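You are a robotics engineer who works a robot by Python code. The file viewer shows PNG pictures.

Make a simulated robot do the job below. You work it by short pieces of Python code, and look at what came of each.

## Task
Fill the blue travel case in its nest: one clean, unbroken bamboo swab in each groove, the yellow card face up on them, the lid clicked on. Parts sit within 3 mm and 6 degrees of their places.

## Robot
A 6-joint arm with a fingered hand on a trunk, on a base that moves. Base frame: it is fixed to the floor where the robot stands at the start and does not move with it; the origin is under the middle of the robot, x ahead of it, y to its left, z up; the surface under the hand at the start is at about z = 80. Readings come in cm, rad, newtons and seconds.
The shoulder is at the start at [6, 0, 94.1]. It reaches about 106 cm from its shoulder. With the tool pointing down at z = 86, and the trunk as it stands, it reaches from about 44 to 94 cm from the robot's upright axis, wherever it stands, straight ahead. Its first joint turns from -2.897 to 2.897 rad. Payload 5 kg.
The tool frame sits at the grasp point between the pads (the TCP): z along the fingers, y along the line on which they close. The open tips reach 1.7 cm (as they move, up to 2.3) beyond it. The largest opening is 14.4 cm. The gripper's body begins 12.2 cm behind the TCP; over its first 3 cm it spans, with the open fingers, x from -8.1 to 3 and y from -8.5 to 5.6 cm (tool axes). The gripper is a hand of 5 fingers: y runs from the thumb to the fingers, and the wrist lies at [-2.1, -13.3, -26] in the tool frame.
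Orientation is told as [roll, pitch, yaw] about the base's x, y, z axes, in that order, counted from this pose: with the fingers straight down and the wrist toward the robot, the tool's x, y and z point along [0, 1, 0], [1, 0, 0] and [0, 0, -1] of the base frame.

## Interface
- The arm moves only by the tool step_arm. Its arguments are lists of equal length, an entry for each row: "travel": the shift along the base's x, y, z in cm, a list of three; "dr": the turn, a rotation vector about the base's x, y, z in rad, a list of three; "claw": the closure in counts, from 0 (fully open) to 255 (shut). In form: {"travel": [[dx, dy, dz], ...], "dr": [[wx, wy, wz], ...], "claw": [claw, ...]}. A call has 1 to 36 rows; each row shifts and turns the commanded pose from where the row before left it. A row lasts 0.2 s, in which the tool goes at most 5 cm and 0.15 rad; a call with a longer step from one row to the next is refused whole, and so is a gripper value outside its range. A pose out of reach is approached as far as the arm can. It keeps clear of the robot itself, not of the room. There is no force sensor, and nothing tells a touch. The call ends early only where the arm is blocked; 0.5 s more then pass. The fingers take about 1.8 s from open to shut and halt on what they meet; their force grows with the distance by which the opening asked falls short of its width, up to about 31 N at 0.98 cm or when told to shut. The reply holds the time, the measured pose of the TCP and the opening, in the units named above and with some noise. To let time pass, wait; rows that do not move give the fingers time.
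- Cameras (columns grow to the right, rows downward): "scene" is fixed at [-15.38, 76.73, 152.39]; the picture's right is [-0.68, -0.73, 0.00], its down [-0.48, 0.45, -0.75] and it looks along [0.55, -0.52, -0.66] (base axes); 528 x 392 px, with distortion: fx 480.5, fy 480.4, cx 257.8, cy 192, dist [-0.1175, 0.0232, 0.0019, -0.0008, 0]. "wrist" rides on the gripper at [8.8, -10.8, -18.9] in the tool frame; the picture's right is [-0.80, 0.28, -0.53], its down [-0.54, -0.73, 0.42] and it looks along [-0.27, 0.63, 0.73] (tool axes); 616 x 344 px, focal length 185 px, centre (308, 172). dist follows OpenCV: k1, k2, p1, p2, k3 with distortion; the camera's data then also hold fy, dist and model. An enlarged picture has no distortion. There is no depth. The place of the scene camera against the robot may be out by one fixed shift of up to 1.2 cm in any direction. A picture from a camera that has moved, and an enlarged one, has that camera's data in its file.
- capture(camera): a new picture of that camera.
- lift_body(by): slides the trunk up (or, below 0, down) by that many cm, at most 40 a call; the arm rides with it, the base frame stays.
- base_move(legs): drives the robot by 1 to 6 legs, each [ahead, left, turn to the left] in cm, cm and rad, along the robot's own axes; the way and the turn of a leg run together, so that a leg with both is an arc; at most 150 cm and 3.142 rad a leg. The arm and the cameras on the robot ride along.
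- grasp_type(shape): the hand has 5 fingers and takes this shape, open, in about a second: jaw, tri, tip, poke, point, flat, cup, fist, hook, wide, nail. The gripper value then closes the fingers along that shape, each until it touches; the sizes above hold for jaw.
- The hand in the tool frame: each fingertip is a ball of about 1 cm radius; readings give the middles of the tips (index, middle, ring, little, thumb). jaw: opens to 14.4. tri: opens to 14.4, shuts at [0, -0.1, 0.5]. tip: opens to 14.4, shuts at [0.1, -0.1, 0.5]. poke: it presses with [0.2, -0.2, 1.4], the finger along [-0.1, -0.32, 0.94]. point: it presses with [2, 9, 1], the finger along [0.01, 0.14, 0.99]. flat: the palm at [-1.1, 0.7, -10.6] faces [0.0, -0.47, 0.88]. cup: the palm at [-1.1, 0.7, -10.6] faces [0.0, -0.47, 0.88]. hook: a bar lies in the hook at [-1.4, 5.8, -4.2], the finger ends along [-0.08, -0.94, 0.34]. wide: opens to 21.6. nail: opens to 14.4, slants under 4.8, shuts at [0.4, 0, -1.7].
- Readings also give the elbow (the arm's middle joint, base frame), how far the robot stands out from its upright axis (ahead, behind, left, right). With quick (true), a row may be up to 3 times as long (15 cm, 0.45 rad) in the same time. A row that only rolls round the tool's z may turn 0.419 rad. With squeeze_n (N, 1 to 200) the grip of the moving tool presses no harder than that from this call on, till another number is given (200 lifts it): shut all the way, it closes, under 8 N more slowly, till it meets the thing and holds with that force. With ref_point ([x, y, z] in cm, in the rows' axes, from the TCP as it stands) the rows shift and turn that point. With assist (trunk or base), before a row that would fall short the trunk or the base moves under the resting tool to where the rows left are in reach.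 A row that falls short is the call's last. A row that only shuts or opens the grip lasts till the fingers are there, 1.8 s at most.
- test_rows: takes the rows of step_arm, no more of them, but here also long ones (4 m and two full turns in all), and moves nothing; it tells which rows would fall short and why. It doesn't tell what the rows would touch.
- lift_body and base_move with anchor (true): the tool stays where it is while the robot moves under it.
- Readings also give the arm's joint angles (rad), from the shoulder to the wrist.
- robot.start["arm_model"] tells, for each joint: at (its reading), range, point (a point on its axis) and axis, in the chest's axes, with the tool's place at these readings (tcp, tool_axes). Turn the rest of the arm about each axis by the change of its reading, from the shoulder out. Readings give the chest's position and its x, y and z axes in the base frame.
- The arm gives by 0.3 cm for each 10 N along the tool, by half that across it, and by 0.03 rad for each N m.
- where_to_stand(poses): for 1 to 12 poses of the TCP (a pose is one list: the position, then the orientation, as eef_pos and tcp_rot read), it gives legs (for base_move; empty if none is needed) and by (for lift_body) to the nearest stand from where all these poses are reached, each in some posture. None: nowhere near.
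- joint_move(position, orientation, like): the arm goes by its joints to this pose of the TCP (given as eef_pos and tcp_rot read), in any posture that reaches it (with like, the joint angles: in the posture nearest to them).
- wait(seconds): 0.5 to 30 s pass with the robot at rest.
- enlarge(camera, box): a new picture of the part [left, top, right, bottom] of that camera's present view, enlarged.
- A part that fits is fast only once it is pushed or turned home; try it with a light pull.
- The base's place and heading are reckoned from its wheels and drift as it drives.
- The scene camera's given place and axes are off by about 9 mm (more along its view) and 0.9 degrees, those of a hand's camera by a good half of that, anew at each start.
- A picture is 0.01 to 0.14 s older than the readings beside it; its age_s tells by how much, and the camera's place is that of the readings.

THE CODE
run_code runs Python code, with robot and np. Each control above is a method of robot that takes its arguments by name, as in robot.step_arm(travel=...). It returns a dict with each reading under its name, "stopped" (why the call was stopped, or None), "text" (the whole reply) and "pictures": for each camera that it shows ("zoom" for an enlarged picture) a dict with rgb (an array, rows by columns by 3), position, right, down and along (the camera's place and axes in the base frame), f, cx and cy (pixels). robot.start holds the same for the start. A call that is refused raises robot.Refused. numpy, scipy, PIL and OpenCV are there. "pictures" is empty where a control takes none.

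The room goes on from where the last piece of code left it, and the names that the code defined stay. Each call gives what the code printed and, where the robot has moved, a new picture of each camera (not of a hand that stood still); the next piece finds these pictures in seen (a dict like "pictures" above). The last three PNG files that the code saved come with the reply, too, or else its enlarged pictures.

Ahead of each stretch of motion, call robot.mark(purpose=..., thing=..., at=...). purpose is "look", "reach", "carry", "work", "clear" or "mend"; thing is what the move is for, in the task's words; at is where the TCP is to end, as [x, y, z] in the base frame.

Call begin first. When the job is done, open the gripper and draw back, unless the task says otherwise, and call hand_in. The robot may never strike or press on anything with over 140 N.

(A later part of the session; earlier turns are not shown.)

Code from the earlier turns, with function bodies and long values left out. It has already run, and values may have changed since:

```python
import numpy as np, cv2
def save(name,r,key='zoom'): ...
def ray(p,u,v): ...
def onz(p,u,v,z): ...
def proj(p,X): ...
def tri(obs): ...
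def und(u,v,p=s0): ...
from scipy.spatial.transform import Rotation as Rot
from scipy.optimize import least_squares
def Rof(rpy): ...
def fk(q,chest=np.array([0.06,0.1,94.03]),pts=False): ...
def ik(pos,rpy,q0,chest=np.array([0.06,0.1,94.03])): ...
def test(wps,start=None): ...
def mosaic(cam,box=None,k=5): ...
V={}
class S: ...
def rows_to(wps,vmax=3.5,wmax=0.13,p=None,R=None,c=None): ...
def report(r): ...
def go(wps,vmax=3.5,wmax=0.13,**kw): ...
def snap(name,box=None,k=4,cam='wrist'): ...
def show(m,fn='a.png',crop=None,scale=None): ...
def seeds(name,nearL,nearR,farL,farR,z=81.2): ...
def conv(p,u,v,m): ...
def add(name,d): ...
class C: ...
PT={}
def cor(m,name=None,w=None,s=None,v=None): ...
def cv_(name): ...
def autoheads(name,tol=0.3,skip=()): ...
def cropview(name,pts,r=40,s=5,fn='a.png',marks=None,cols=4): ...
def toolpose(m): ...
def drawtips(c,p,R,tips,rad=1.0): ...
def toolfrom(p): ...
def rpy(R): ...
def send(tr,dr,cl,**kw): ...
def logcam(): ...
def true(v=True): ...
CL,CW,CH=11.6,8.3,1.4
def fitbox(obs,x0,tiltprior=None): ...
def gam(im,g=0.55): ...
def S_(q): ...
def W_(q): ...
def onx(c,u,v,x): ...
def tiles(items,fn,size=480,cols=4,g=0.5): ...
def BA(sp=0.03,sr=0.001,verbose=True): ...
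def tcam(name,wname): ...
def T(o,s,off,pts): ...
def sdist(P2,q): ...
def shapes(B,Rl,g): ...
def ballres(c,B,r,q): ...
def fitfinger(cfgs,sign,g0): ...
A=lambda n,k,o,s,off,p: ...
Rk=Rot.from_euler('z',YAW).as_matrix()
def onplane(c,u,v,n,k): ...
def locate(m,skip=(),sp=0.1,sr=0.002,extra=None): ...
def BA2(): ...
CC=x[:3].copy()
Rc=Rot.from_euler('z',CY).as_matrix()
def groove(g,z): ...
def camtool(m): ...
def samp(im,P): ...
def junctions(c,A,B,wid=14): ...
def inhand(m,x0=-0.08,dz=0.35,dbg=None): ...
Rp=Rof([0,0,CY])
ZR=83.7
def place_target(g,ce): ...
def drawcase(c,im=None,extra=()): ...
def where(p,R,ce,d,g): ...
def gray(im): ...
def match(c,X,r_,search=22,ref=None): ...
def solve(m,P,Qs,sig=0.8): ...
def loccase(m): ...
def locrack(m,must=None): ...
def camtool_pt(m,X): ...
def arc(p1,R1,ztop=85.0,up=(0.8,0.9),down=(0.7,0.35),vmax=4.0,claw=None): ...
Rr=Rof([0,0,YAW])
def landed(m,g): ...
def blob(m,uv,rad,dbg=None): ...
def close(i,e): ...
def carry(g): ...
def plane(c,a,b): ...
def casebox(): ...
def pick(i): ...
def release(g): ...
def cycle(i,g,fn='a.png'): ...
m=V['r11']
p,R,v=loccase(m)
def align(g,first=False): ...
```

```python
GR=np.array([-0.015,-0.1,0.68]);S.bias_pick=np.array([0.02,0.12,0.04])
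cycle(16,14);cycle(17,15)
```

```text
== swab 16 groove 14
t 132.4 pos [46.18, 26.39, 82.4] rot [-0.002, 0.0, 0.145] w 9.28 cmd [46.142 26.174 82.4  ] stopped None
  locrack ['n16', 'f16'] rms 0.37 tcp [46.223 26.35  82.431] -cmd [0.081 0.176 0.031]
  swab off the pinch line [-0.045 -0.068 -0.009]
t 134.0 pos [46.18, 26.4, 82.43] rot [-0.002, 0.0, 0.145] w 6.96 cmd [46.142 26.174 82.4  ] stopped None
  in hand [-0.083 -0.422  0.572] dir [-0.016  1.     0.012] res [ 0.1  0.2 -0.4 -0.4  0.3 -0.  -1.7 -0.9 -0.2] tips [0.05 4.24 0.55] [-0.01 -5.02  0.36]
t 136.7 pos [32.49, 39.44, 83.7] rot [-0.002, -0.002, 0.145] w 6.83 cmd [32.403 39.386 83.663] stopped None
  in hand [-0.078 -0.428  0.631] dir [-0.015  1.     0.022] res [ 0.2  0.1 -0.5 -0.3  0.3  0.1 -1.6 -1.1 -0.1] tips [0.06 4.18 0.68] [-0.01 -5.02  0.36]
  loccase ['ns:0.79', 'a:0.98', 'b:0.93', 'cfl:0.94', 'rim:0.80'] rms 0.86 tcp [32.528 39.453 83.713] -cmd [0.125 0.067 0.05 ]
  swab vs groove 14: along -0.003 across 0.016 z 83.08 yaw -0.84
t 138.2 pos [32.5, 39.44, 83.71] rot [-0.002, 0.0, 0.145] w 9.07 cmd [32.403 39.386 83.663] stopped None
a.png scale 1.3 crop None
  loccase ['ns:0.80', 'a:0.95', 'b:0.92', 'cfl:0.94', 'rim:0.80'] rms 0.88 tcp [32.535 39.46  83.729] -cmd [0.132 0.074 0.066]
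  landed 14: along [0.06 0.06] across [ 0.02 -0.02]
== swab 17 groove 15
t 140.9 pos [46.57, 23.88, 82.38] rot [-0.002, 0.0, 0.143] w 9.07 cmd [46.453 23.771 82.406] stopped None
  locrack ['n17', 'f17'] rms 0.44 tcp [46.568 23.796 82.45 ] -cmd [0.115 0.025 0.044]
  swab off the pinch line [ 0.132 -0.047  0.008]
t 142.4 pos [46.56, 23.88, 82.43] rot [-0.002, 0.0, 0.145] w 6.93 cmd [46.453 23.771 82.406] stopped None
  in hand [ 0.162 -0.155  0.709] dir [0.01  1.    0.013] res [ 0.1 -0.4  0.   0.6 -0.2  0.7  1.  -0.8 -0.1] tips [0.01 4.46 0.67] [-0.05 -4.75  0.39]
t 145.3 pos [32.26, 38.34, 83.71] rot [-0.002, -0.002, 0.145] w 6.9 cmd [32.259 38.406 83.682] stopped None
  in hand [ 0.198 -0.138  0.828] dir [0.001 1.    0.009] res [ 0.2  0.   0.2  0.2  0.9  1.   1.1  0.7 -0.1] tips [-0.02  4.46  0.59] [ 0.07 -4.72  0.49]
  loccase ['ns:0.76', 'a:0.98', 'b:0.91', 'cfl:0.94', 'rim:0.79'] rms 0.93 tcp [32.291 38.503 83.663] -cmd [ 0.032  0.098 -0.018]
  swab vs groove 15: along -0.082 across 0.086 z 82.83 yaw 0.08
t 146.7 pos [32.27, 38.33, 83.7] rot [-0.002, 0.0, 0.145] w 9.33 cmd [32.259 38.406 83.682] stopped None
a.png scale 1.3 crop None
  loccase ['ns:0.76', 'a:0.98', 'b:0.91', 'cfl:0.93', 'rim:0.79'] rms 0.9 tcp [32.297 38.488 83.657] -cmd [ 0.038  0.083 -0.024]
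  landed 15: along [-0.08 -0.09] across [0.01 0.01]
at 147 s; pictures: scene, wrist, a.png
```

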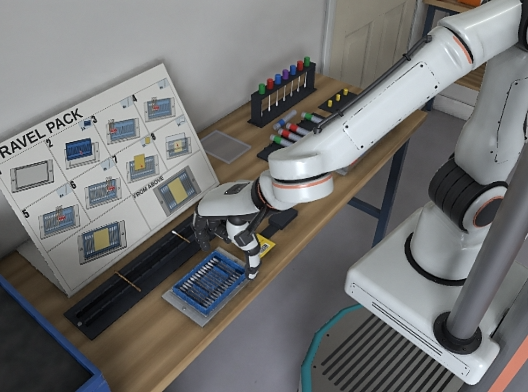

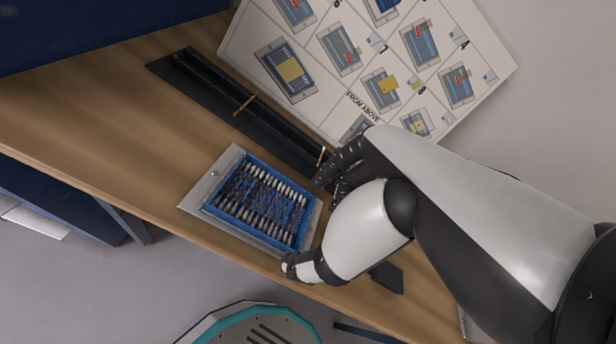

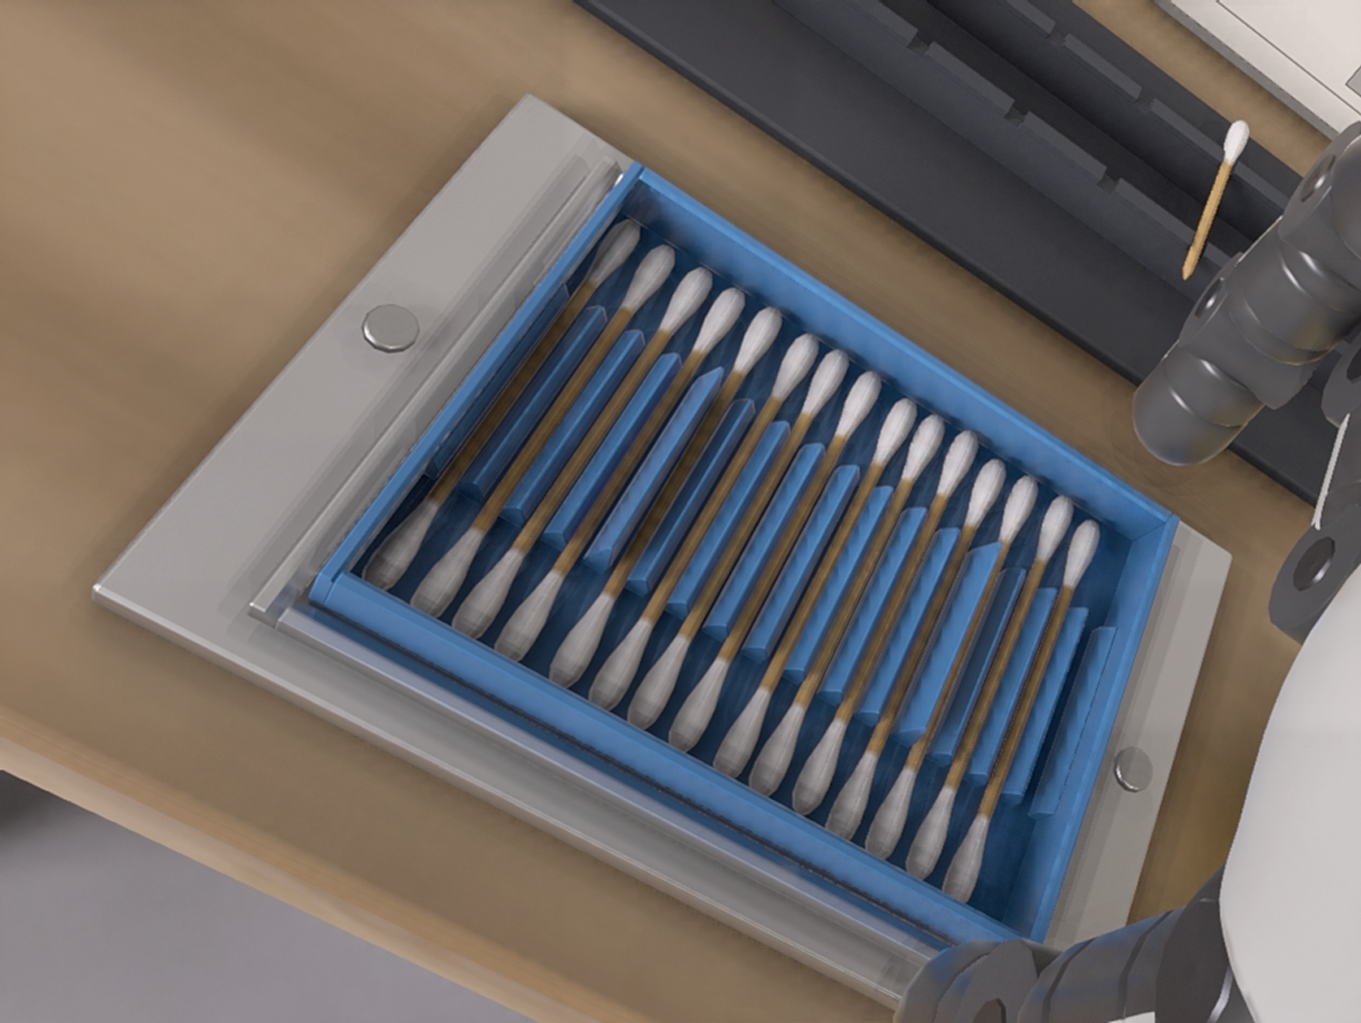

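```python
GR=np.array([-0.03,-0.1,0.68])
pick(18);m,v=carry(16);show(drawcase(cor(m,v=v)),'a.png',scale=1.7)
```

```text
t 149.8 pos [46.93, 21.67, 82.4] rot [-0.002, 0.0, 0.145] w 9.32 cmd [46.756 21.474 82.402] stopped None
  locrack ['n18', 'f18'] rms 0.43 tcp [46.904 21.557 82.47 ] -cmd [0.148 0.083 0.068]
  swab off the pinch line [ 0.015 -0.065  0.028]
t 151.5 pos [46.93, 21.68, 82.42] rot [-0.002, 0.0, 0.145] w 7.0 cmd [46.756 21.474 82.402] stopped None
  in hand [-0.015 -0.415  0.574] dir [-0.006  1.    -0.002] res [ 0.1  0.  -0.2 -0.1  0.1  0.1 -0.7 -0.7 -0.2] tips [-0.06  4.19  0.44] [-0.05 -4.96  0.36]
t 154.5 pos [32.64, 37.93, 83.69] rot [-0.002, 0.0, 0.145] w 7.0 cmd [32.62  37.977 83.725] stopped None
  in hand [-0.002 -0.365  0.614] dir [0.001 1.    0.005] res [ 0.  -0.2 -0.1  0.2 -0.2  0.2 -0.  -0.7 -0.2] tips [-0.03  4.3   0.51] [-0.05 -4.96  0.36]
  loccase ['ns:0.75', 'a:0.98', 'b:0.91', 'cfl:0.95', 'rim:0.75'] rms 1.0 tcp [32.734 38.027 83.689] -cmd [ 0.114  0.05  -0.036]
  swab vs groove 16: along 0.060 across 0.051 z 83.07 yaw 0.10
a.png scale 1.7 crop None
at 155 s; pictures: scene, wrist, a.png
```

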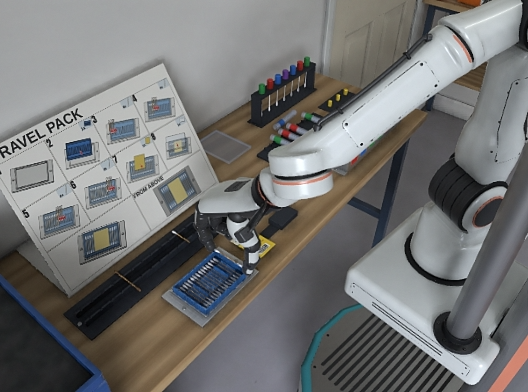

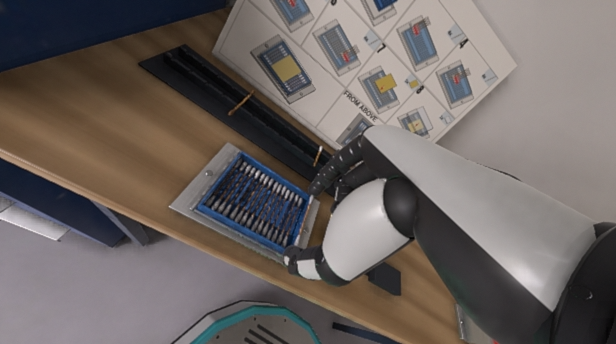

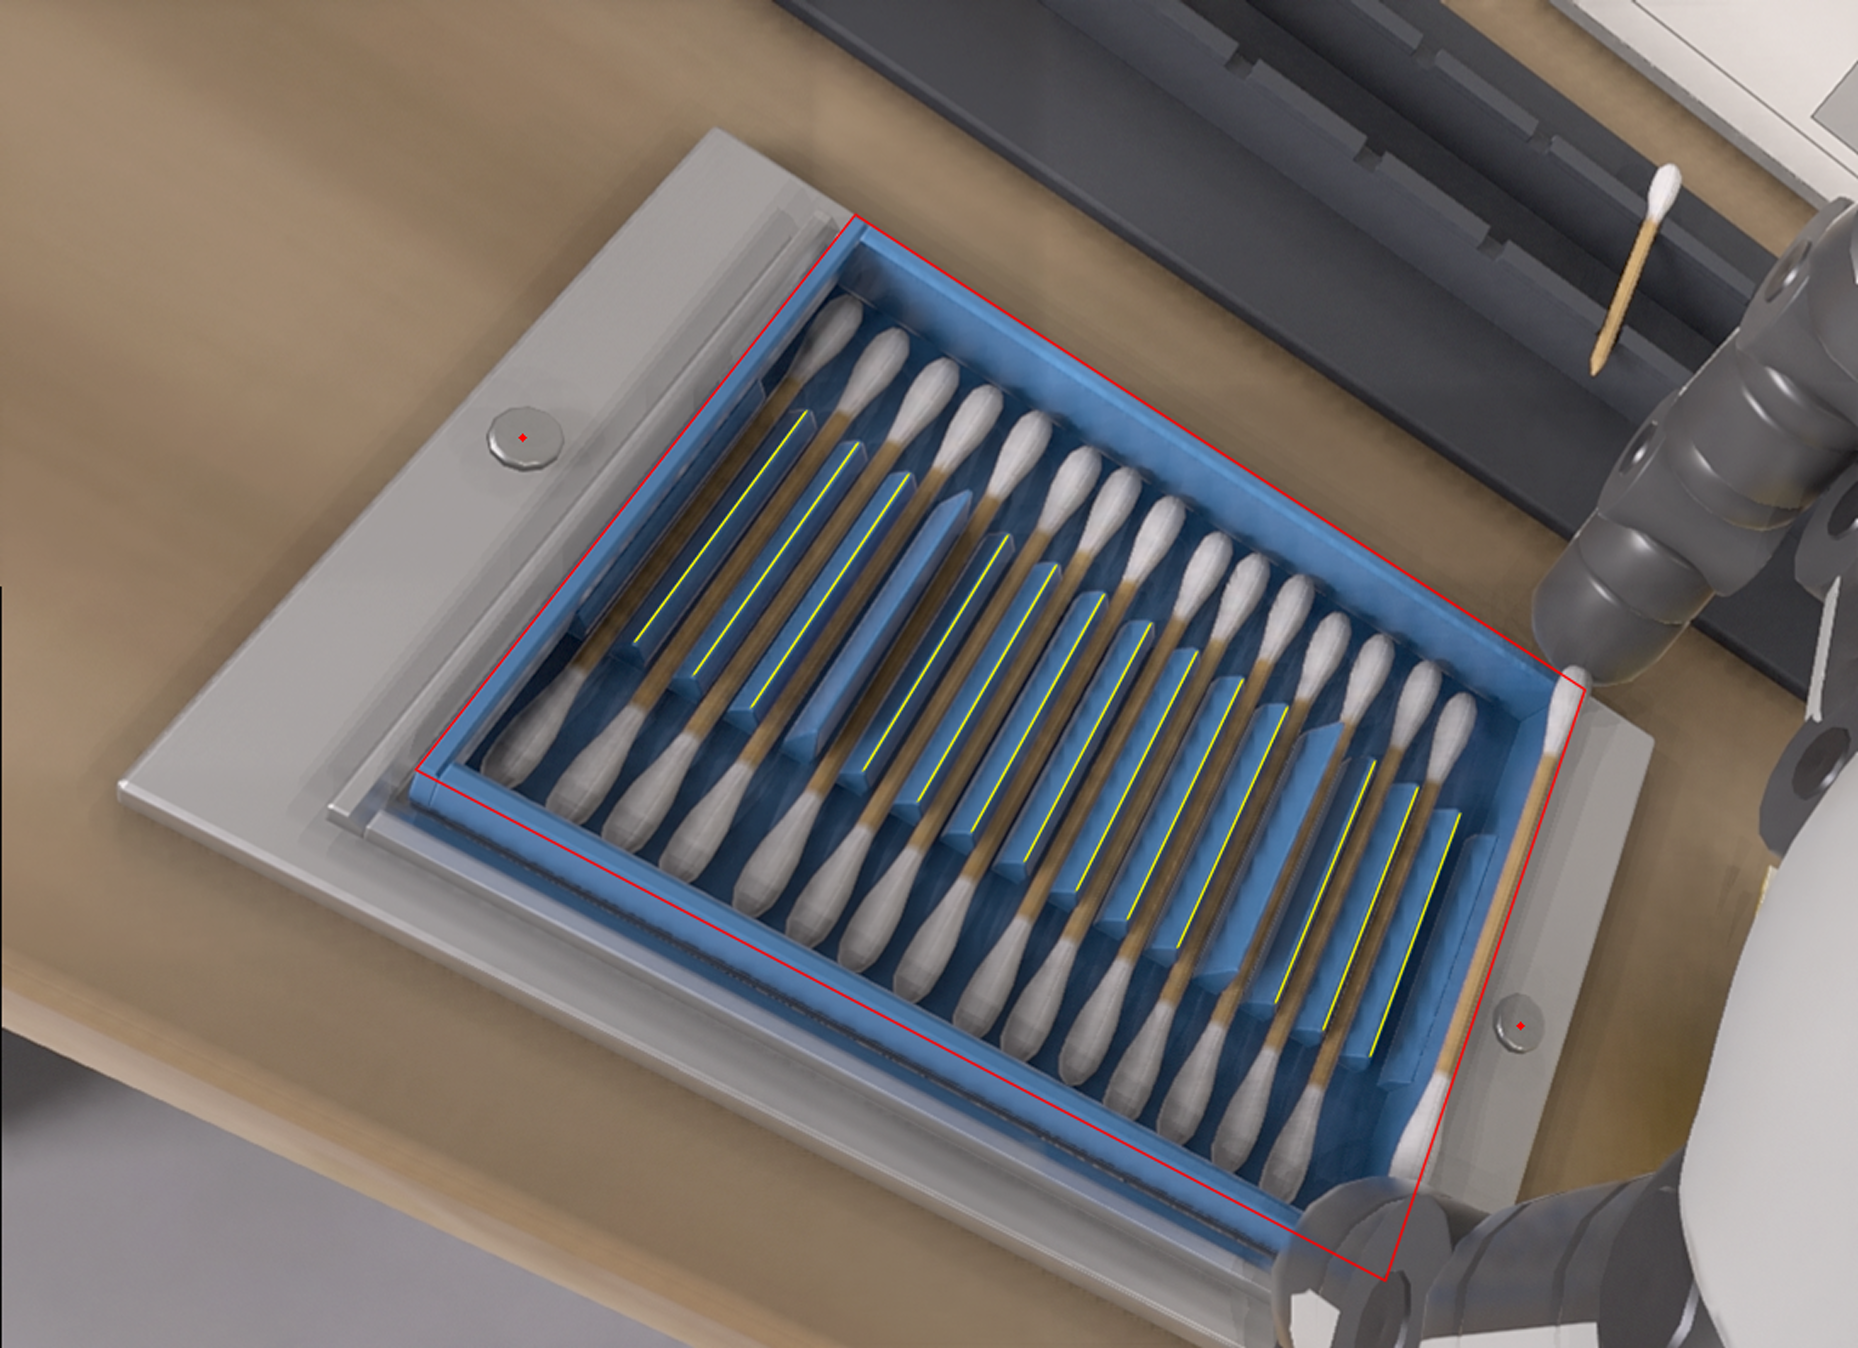

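```python
m=release(16);show(gam(m['rgb'],0.7),'a.png',scale=1.6);E=landed(m,16)
for k in('cardFL','cardFR','cardNL','cardNR','lidFL','lidFR','lidNL','lidNR'): print(k,PT[k],Rk.T@PT[k])
```

```text
t 156.0 pos [32.64, 37.93, 83.7] rot [-0.002, 0.0, 0.145] w 8.85 cmd [32.62  37.977 83.725] stopped None
a.png scale 1.6 crop None
  loccase ['ns:0.76', 'a:0.98', 'b:0.89', 'cfl:0.95', 'rim:0.75'] rms 1.07 tcp [32.732 38.028 83.7  ] -cmd [ 0.112  0.05  -0.025]
  landed 16: along [0.03 0.02] across [0.04 0.06]
cardFL [36.699 33.841 81.505] [41.113 28.315 81.505]
cardFR [37.424 28.804 81.493] [41.119 23.226 81.493]
cardNL [29.189 32.731 81.487] [33.521 28.277 81.487]
cardNR [29.915 27.735 81.493] [33.534 23.229 81.493]
lidFL [69.458 17.878 80.746] [71.287  7.883 80.746]
lidFR [70.667  9.254 80.753] [71.266 -0.825 80.753]
lidNL [57.303 16.34  81.065] [59.037  8.078 81.065]
lidNR [58.718  7.633 80.854] [59.207 -0.741 80.854]
at 156 s; pictures: scene, wrist, a.png
```

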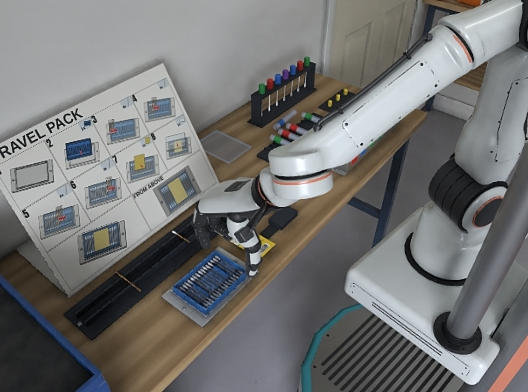

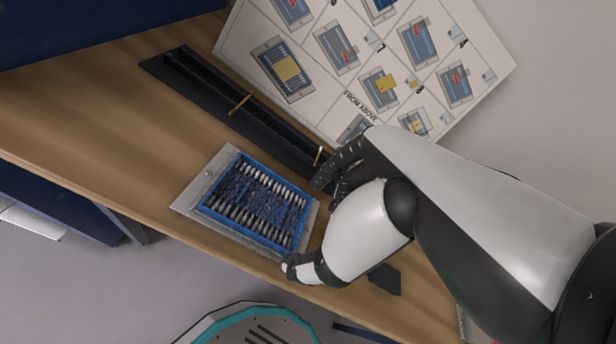

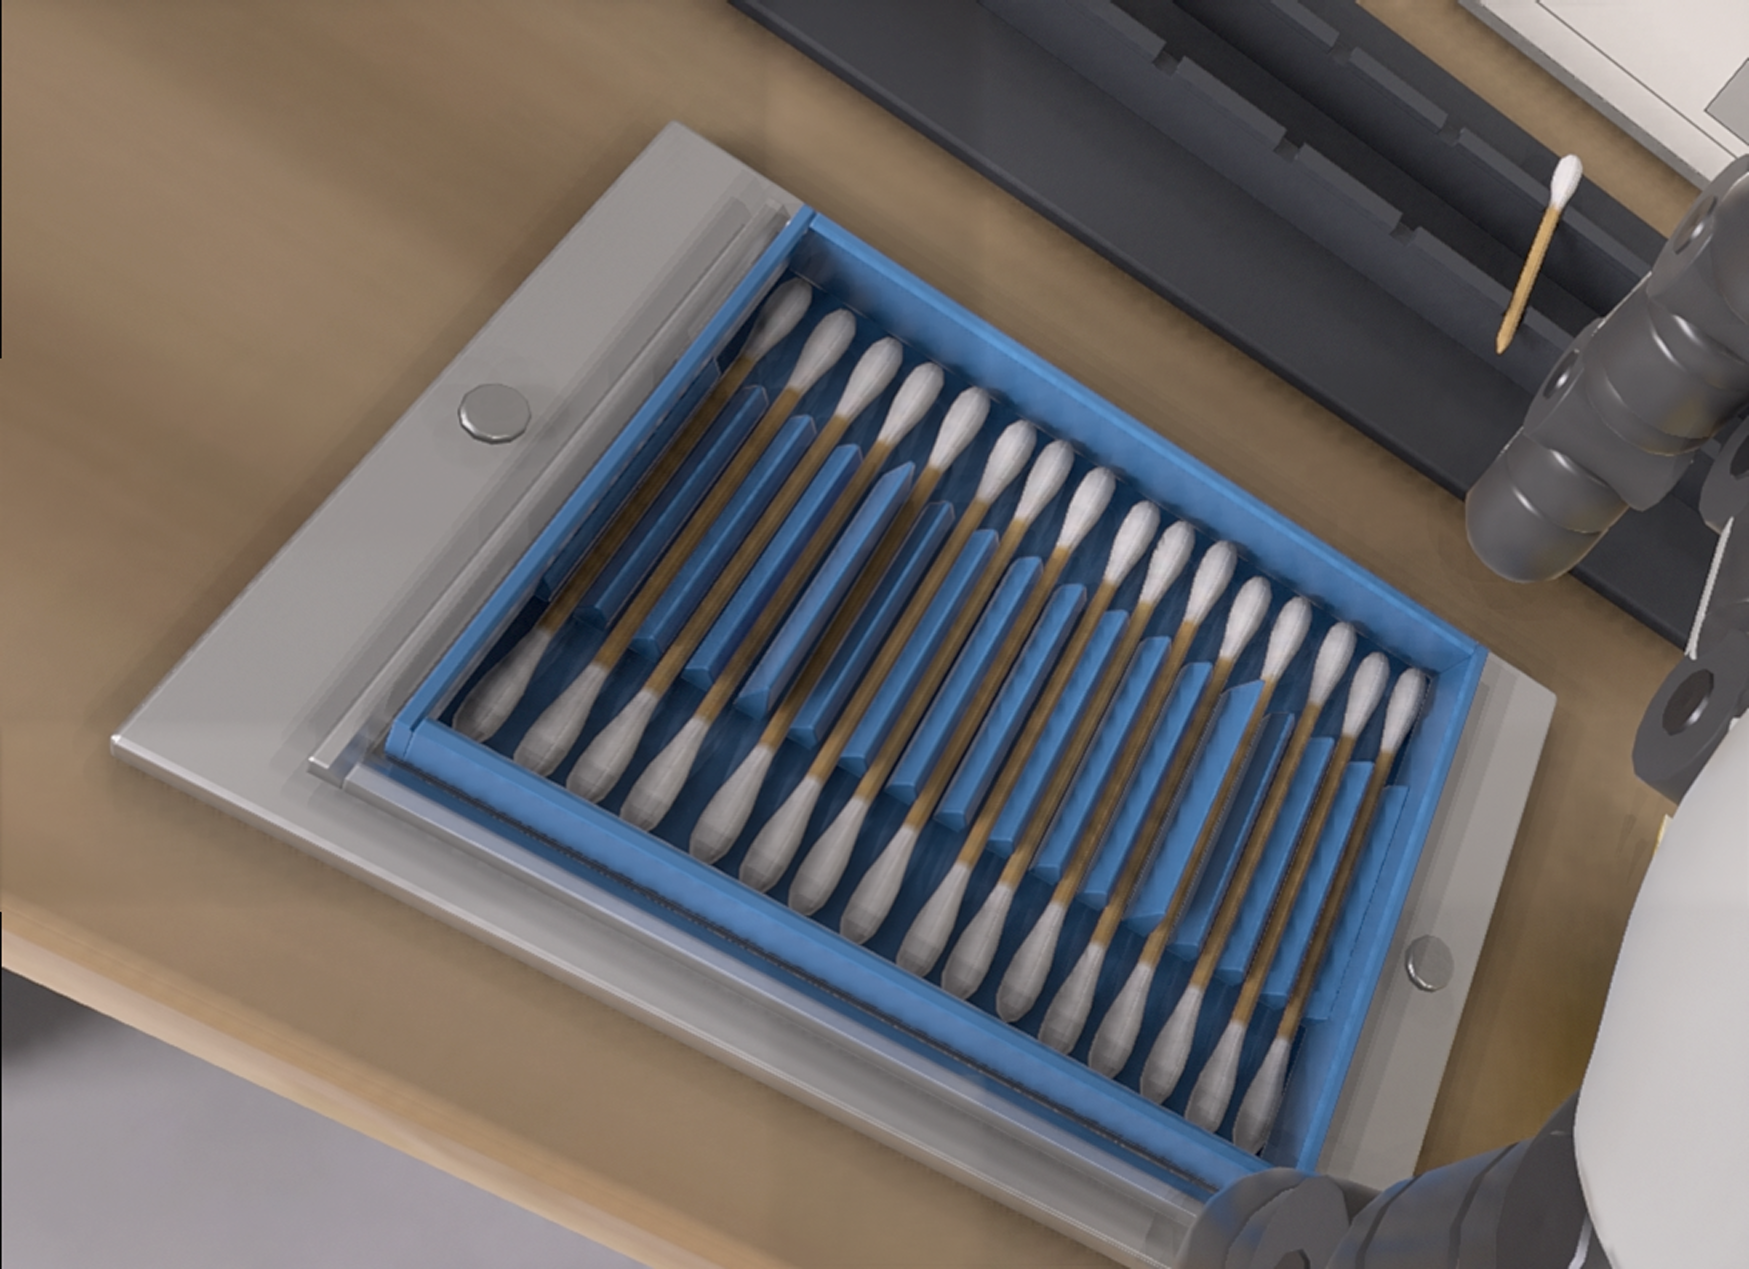

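```python
KC=np.mean([PT[k] for k in('cardFL','cardFR','cardNL','cardNR')],0);KL,KW=7.59,5.07
GK=np.array([-0.03,-0.1,0.70]);tp=KC-Rr@GK;print(tp)
robot.mark(purpose='reach',thing='yellow card',at=[round(float(a),2) for a in tp])
r=send(*arc(tp-[0.08,0.08,0.03],Rr,ztop=84.6,up=(0.6,),down=(0.8,0.7,0.3),claw=94));print(r['fingertips'])
m=snap('k0',[215,125,345,265],6)
p,R,v=loccase(snap('k0b',casebox(),6)) if False else (None,None,None)
def drawrect(c,X,R,L,W,im=None,col=(255,0,0)):
    im=gam(c['rgb'],0.7) if im is None else im
    q=proj(c,np.array([X+R@[a*L/2,b*W/2,0] for a,b in[(1,1),(-1,1),(-1,-1),(1,-1)]]));cv2.polylines(im,[np.int32((q-.5)*16)],True,col,1,cv2.LINE_AA,4);return im
show(drawrect(cor(m),KC,Rk,KL,KW),'a.png',scale=1.8)
```

```text
[33.401 30.822 82.194]
t 157.7 pos [33.32, 30.85, 82.12] rot [-0.002, 0.0, 0.145] w 8.86 cmd [33.321 30.742 82.164] stopped None
[[0.04, 5.46, 0.62], [-1.16, -0.52, -6.7], [-3.44, -1.06, -7.92], [-5.09, -1.29, -8.87], [-0.03, -5.71, 0.4]]
a.png scale 1.8 crop None
at 158 s; pictures: scene, wrist, a.png
```

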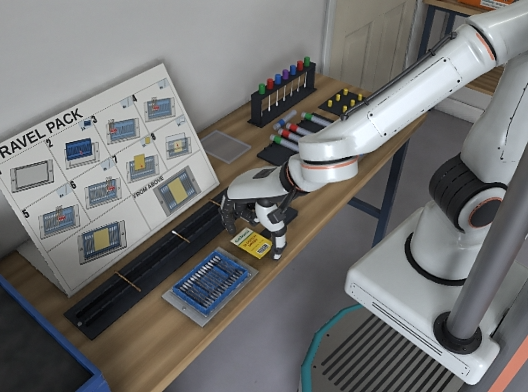

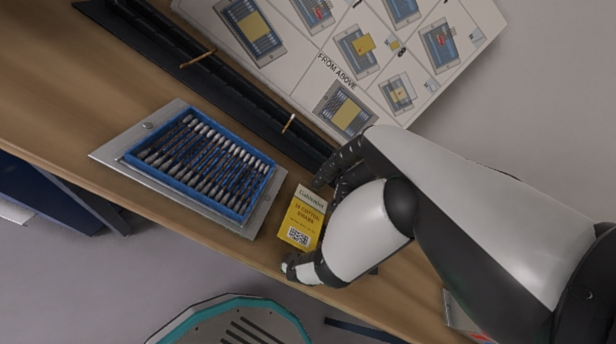

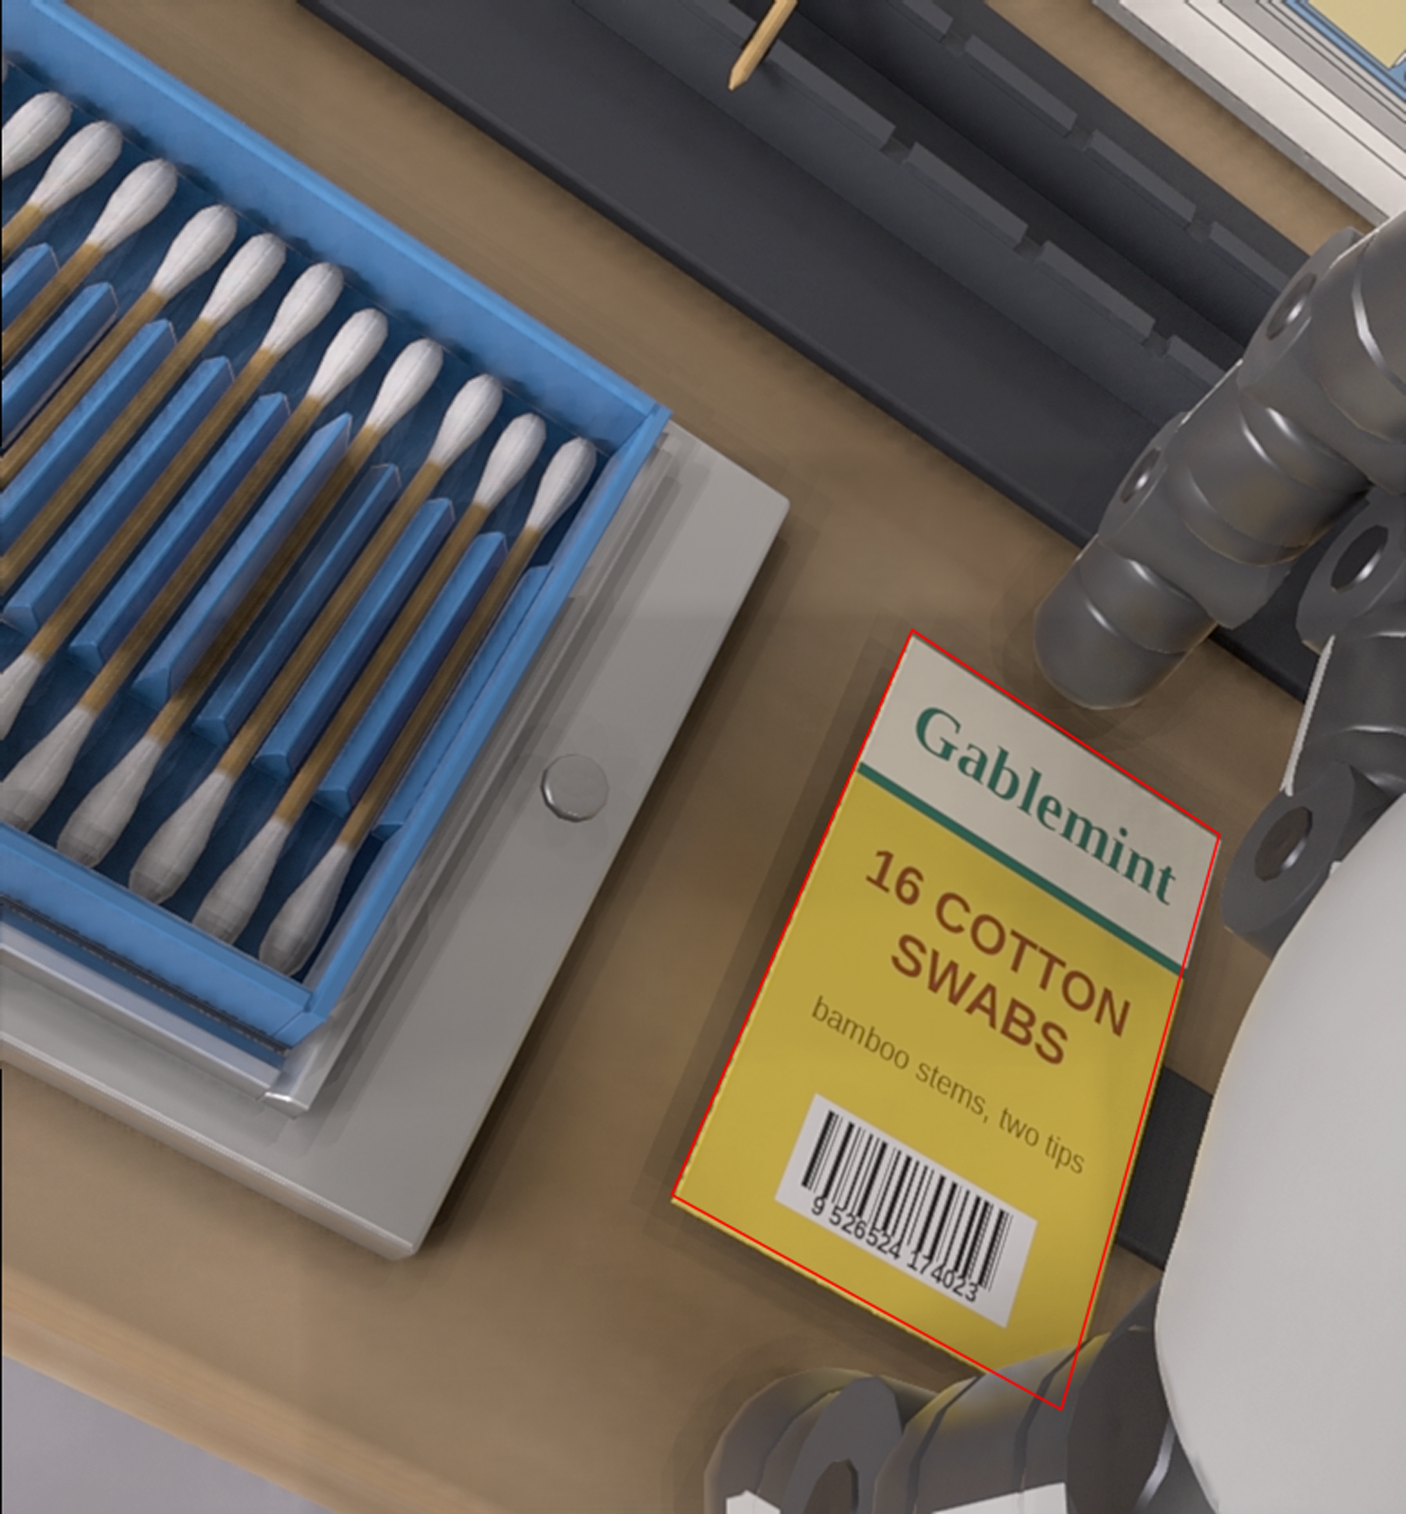

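```python
P=[PT['cardFL'],PT['cardFR'],PT['cardNL'],PT['nsR'],CC+Rc@[CW/2,-CL/2,CH]];Qs=np.array([(912,636),(1221,840),(671,1200),(576,787),(672,409)])/1.8
p,R,v,e=solve(m,P,Qs);print(p,np.rad2deg(rpy(R)),e.round(1));print('card in tool',R.T@(KC-p),'wanted',GK)
KREF=cor(m,v=v)
KP=[np.array([a,b,0.]) for a,b in[(2.9,1.6),(2.9,0),(2.9,-1.6),(1.3,1.6),(1.3,-1.5),(0.3,0),(-0.9,1.4),(-0.9,-1.4),(-2.3,1.4),(-2.3,-1.2),(-1.9,0)]]
def cardpose(c,X0,R0_,r_=17,search=25):
    X,Rm=X0.copy(),R0_.copy()
    for it in range(3):
        L=[];Qs=[]
        for l in KP:
            uv=proj(c,X+Rm@l)[0];u0,v0=int(uv[0]),int(uv[1])
            uu,vv=np.meshgrid(np.arange(-r_,r_+1)+u0+.5,np.arange(-r_,r_+1)+v0+.5)
            d=c['along']+c['right']*((uu-c['cx'])/c['f'])[...,None]+c['down']*((vv-c['cy'])/c['f'])[...,None];n=Rm[:,2]
            Pw=c['position']+d*(((X-c['position'])@n)/(d@n))[...,None];Pl=(Pw.reshape(-1,3)-X)@Rm
            Tm=samp(KREF['rgb'],proj(KREF,KC+Pl@Rk.T).reshape(2*r_+1,2*r_+1,2)).astype(np.float32)
            I=c['rgb'][v0-r_-search:v0+r_+search+1,u0-r_-search:u0+r_+search+1].astype(np.float32)
            if I.shape[0]!=2*(r_+search)+1 or I.shape[1]!=I.shape[0]: continue
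            sc=cv2.matchTemplate(I,Tm,cv2.TM_CCOEFF_NORMED);j,i=np.unravel_index(sc.argmax(),sc.shape)
            if not(0<i<2*search and 0<j<2*search) or sc[j,i]<0.7: continue
            sx=.5*(sc[j,i-1]-sc[j,i+1])/(sc[j,i-1]-2*sc[j,i]+sc[j,i+1]);sy=.5*(sc[j-1,i]-sc[j+1,i])/(sc[j-1,i]-2*sc[j,i]+sc[j+1,i])
            L.append(l);Qs.append(uv+[i+sx-search,j+sy-search])
        L=np.array(L);Qs=np.array(Qs)
        f=lambda x:(proj(c,X+x[:3]+L@(Rot.from_rotvec(x[3:]).as_matrix()@Rm).T)-Qs).ravel()
        s=least_squares(f,np.zeros(6),loss='soft_l1',f_scale=0.5);X=X+s.x[:3];Rm=Rot.from_rotvec(s.x[3:]).as_matrix()@Rm;search=8
    print('  card',len(L),'pts rms',np.sqrt((s.fun**2).mean()).round(2));return X,Rm
Kt=R.T@(KC-p);KR=R.T@Rk
```

```text
[33.342 30.871 82.184] [-0.183 -0.022  8.334] [[ 0.2 -0.3]
 [-0.4  0.2]
 [ 2.1  1.5]
 [-1.6 -0.9]
 [ 0.1 -0.4]]
card in tool [-0.085 -0.048  0.69 ] wanted [-0.03 -0.1   0.7 ]
at 158 s; pictures: none, as the robot has not moved
```

```python
r=send([[0,0,0]],[[0,0,0]],[255],squeeze_n=3);print(r['fingertips'][0],r['fingertips'][4])
m=snap('k1',[245,160,347.6,262],6);ct=camtool(m);Kt,KR=cardpose(ct,Kt,KR)
print(Kt,np.rad2deg(Rot.from_matrix(Rr@KR@Rk.T).as_euler('xyz')))
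show(drawrect(ct,Kt,KR,KL,KW),'a.png',scale=2)
```

```text
t 159.0 pos [33.35, 30.79, 82.1] rot [-0.002, 0.0, 0.145] w 7.16 cmd [33.321 30.742 82.164] stopped None
[0.04, 4.46, 0.54] [0.03, -4.82, 0.38]
  card 11 pts rms 0.04
[-0.1   -0.156  0.658] [ 0.23  -0.336 -0.267]
a.png scale 2 crop None
at 159 s; pictures: scene, wrist, a.png
```

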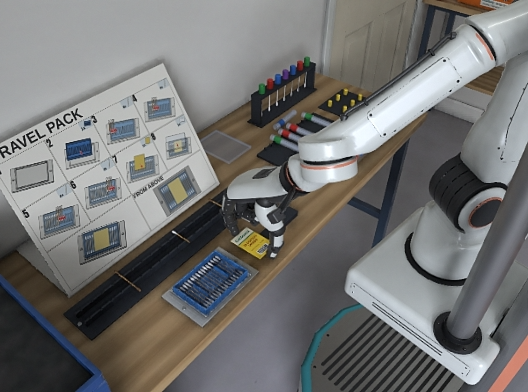

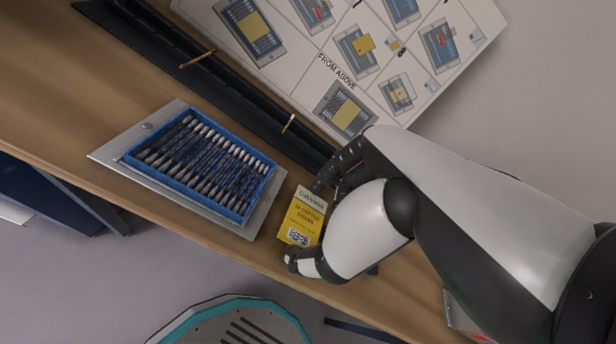

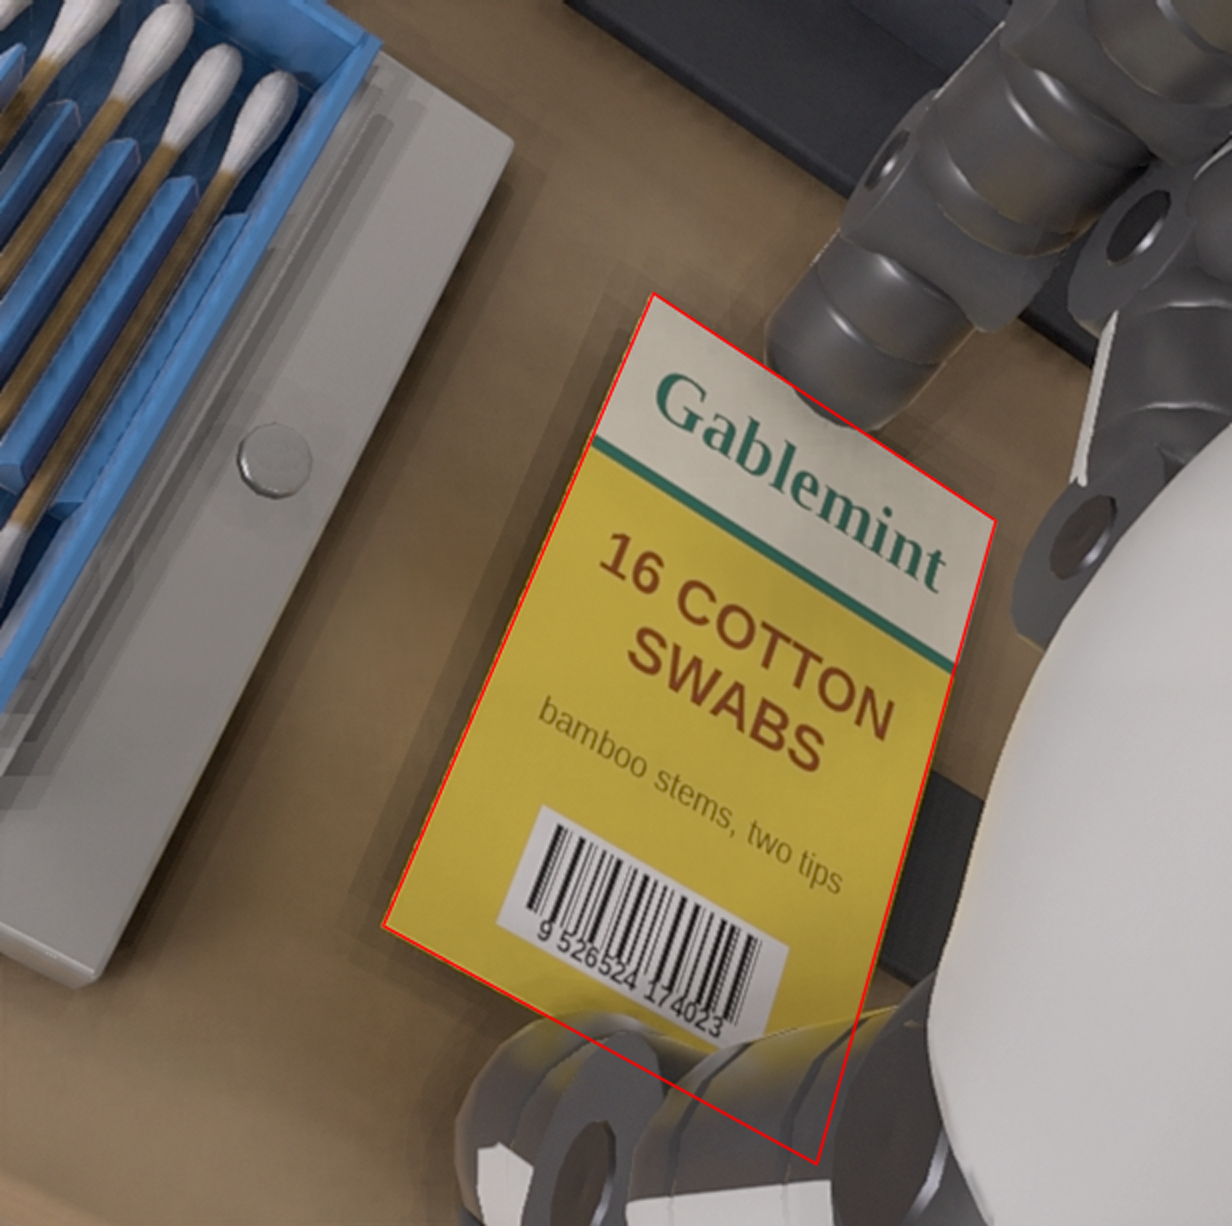

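```python
tpk=np.r_[(CC-Rp@Kt)[:2],ZR]
robot.mark(purpose='carry',thing='yellow card',at=[round(float(a),2) for a in tpk])
r=go([(S.p+[0,0,1.6],S.R,None,0.6)]);print(r['fingertips'][0],r['fingertips'][4])
m=snap('k2',[245,160,347.6,262],6);ct=camtool(m);Kt,KR=cardpose(ct,Kt,KR)
print(Kt,np.rad2deg(Rot.from_matrix(Rk.T@Rr@KR).as_euler('xyz')))
show(drawrect(ct,Kt,KR,KL,KW),'a.png',scale=1.5)
```

```text
t 160.3 pos [33.34, 30.9, 83.72] rot [-0.002, 0.0, 0.145] w 4.79 cmd [33.321 30.742 83.764] stopped None
[-0.04, 3.29, 0.6] [-0.02, -3.61, 0.38]
Traceback (most recent call last):
  File "code64", line 5, in <module>
    m=snap('k2',[245,160,347.6,262],6);ct=camtool(m);Kt,KR=cardpose(ct,Kt,KR)
                                                           ~~~~~~~~^^^^^^^^^^
  File "code62", line 24, in cardpose
    s=least_squares(f,np.zeros(6),loss='soft_l1',f_scale=0.5);X=X+s.x[:3];Rm=Rot.from_rotvec(s.x[3:]).as_matrix()@Rm;search=8
  File "code62", line 23, in <lambda>
    f=lambda x:(proj(c,X+x[:3]+L@(Rot.from_rotvec(x[3:]).as_matrix()@Rm).T)-Qs).ravel()
                               ~^~~~~~~~~~~~~~~~~~~~~~~~~~~~~~~~~~~~~~~~~~
ValueError: matmul: Input operand 1 has a mismatch in its core dimension 0, with gufunc signature (n?,k),(k,m?)->(n?,m?) (size 3 is different from 0)
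at 161 s; pictures: scene, wrist, 651_zoom.png, 652_zoom.png
```

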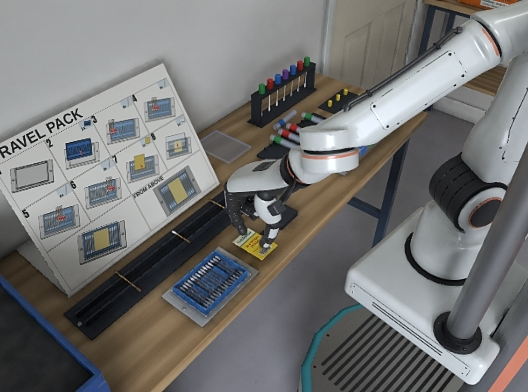

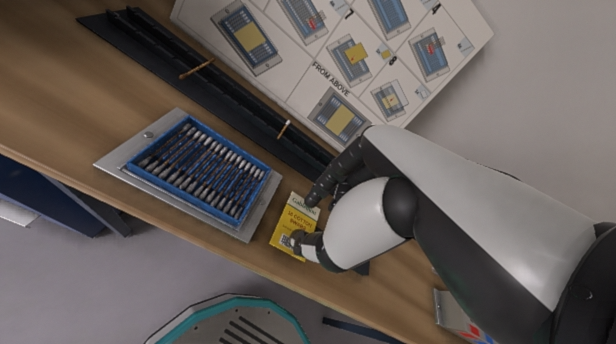

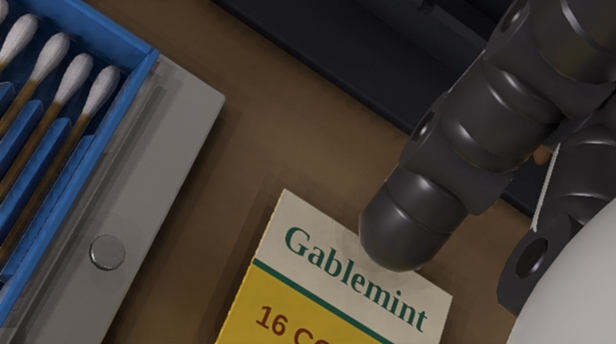

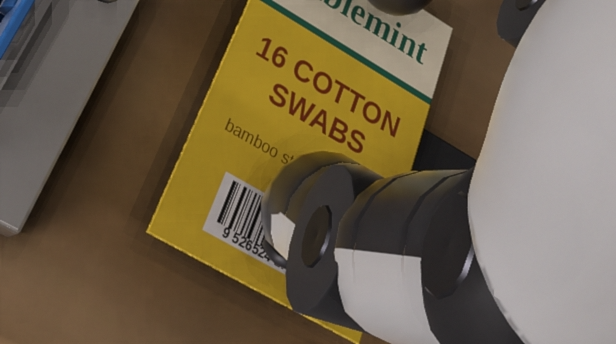

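```python
m=snap('k2',[235,150,347.6,275],6);s=snap('sk2',[213,200,301,266],6,'scene')
KP0=list(KP);KP=[l for l in KP0 if l[0]>0]+[np.array([-0.9,1.6,0]),np.array([-2.3,1.7,0])]
X,Rm=cardpose(cor(m),KC,Rk,search=35);print(Rk.T@(X-KC),np.rad2deg(Rot.from_matrix(Rk.T@Rm).as_euler('xyz')))
show(drawrect(cor(m),KC,Rk,KL,KW),'a.png',scale=1.8);show(drawrect(cor(s,'s0'),KC,Rk,KL,KW),'b.png',scale=2.5)
show(gam(V['w3']['rgb'],0.45),'c.png',crop=[250,80,480,360],scale=4)
```

```text
card 1 pts rms 0.0
[-1.233  0.666  0.275] [35.108  7.614 -1.774]
a.png scale 1.8 crop None
b.png scale 2.5 crop None
c.png scale 4 crop [250, 80, 480, 360]
at 162 s; pictures: a.png, b.png, c.png
```

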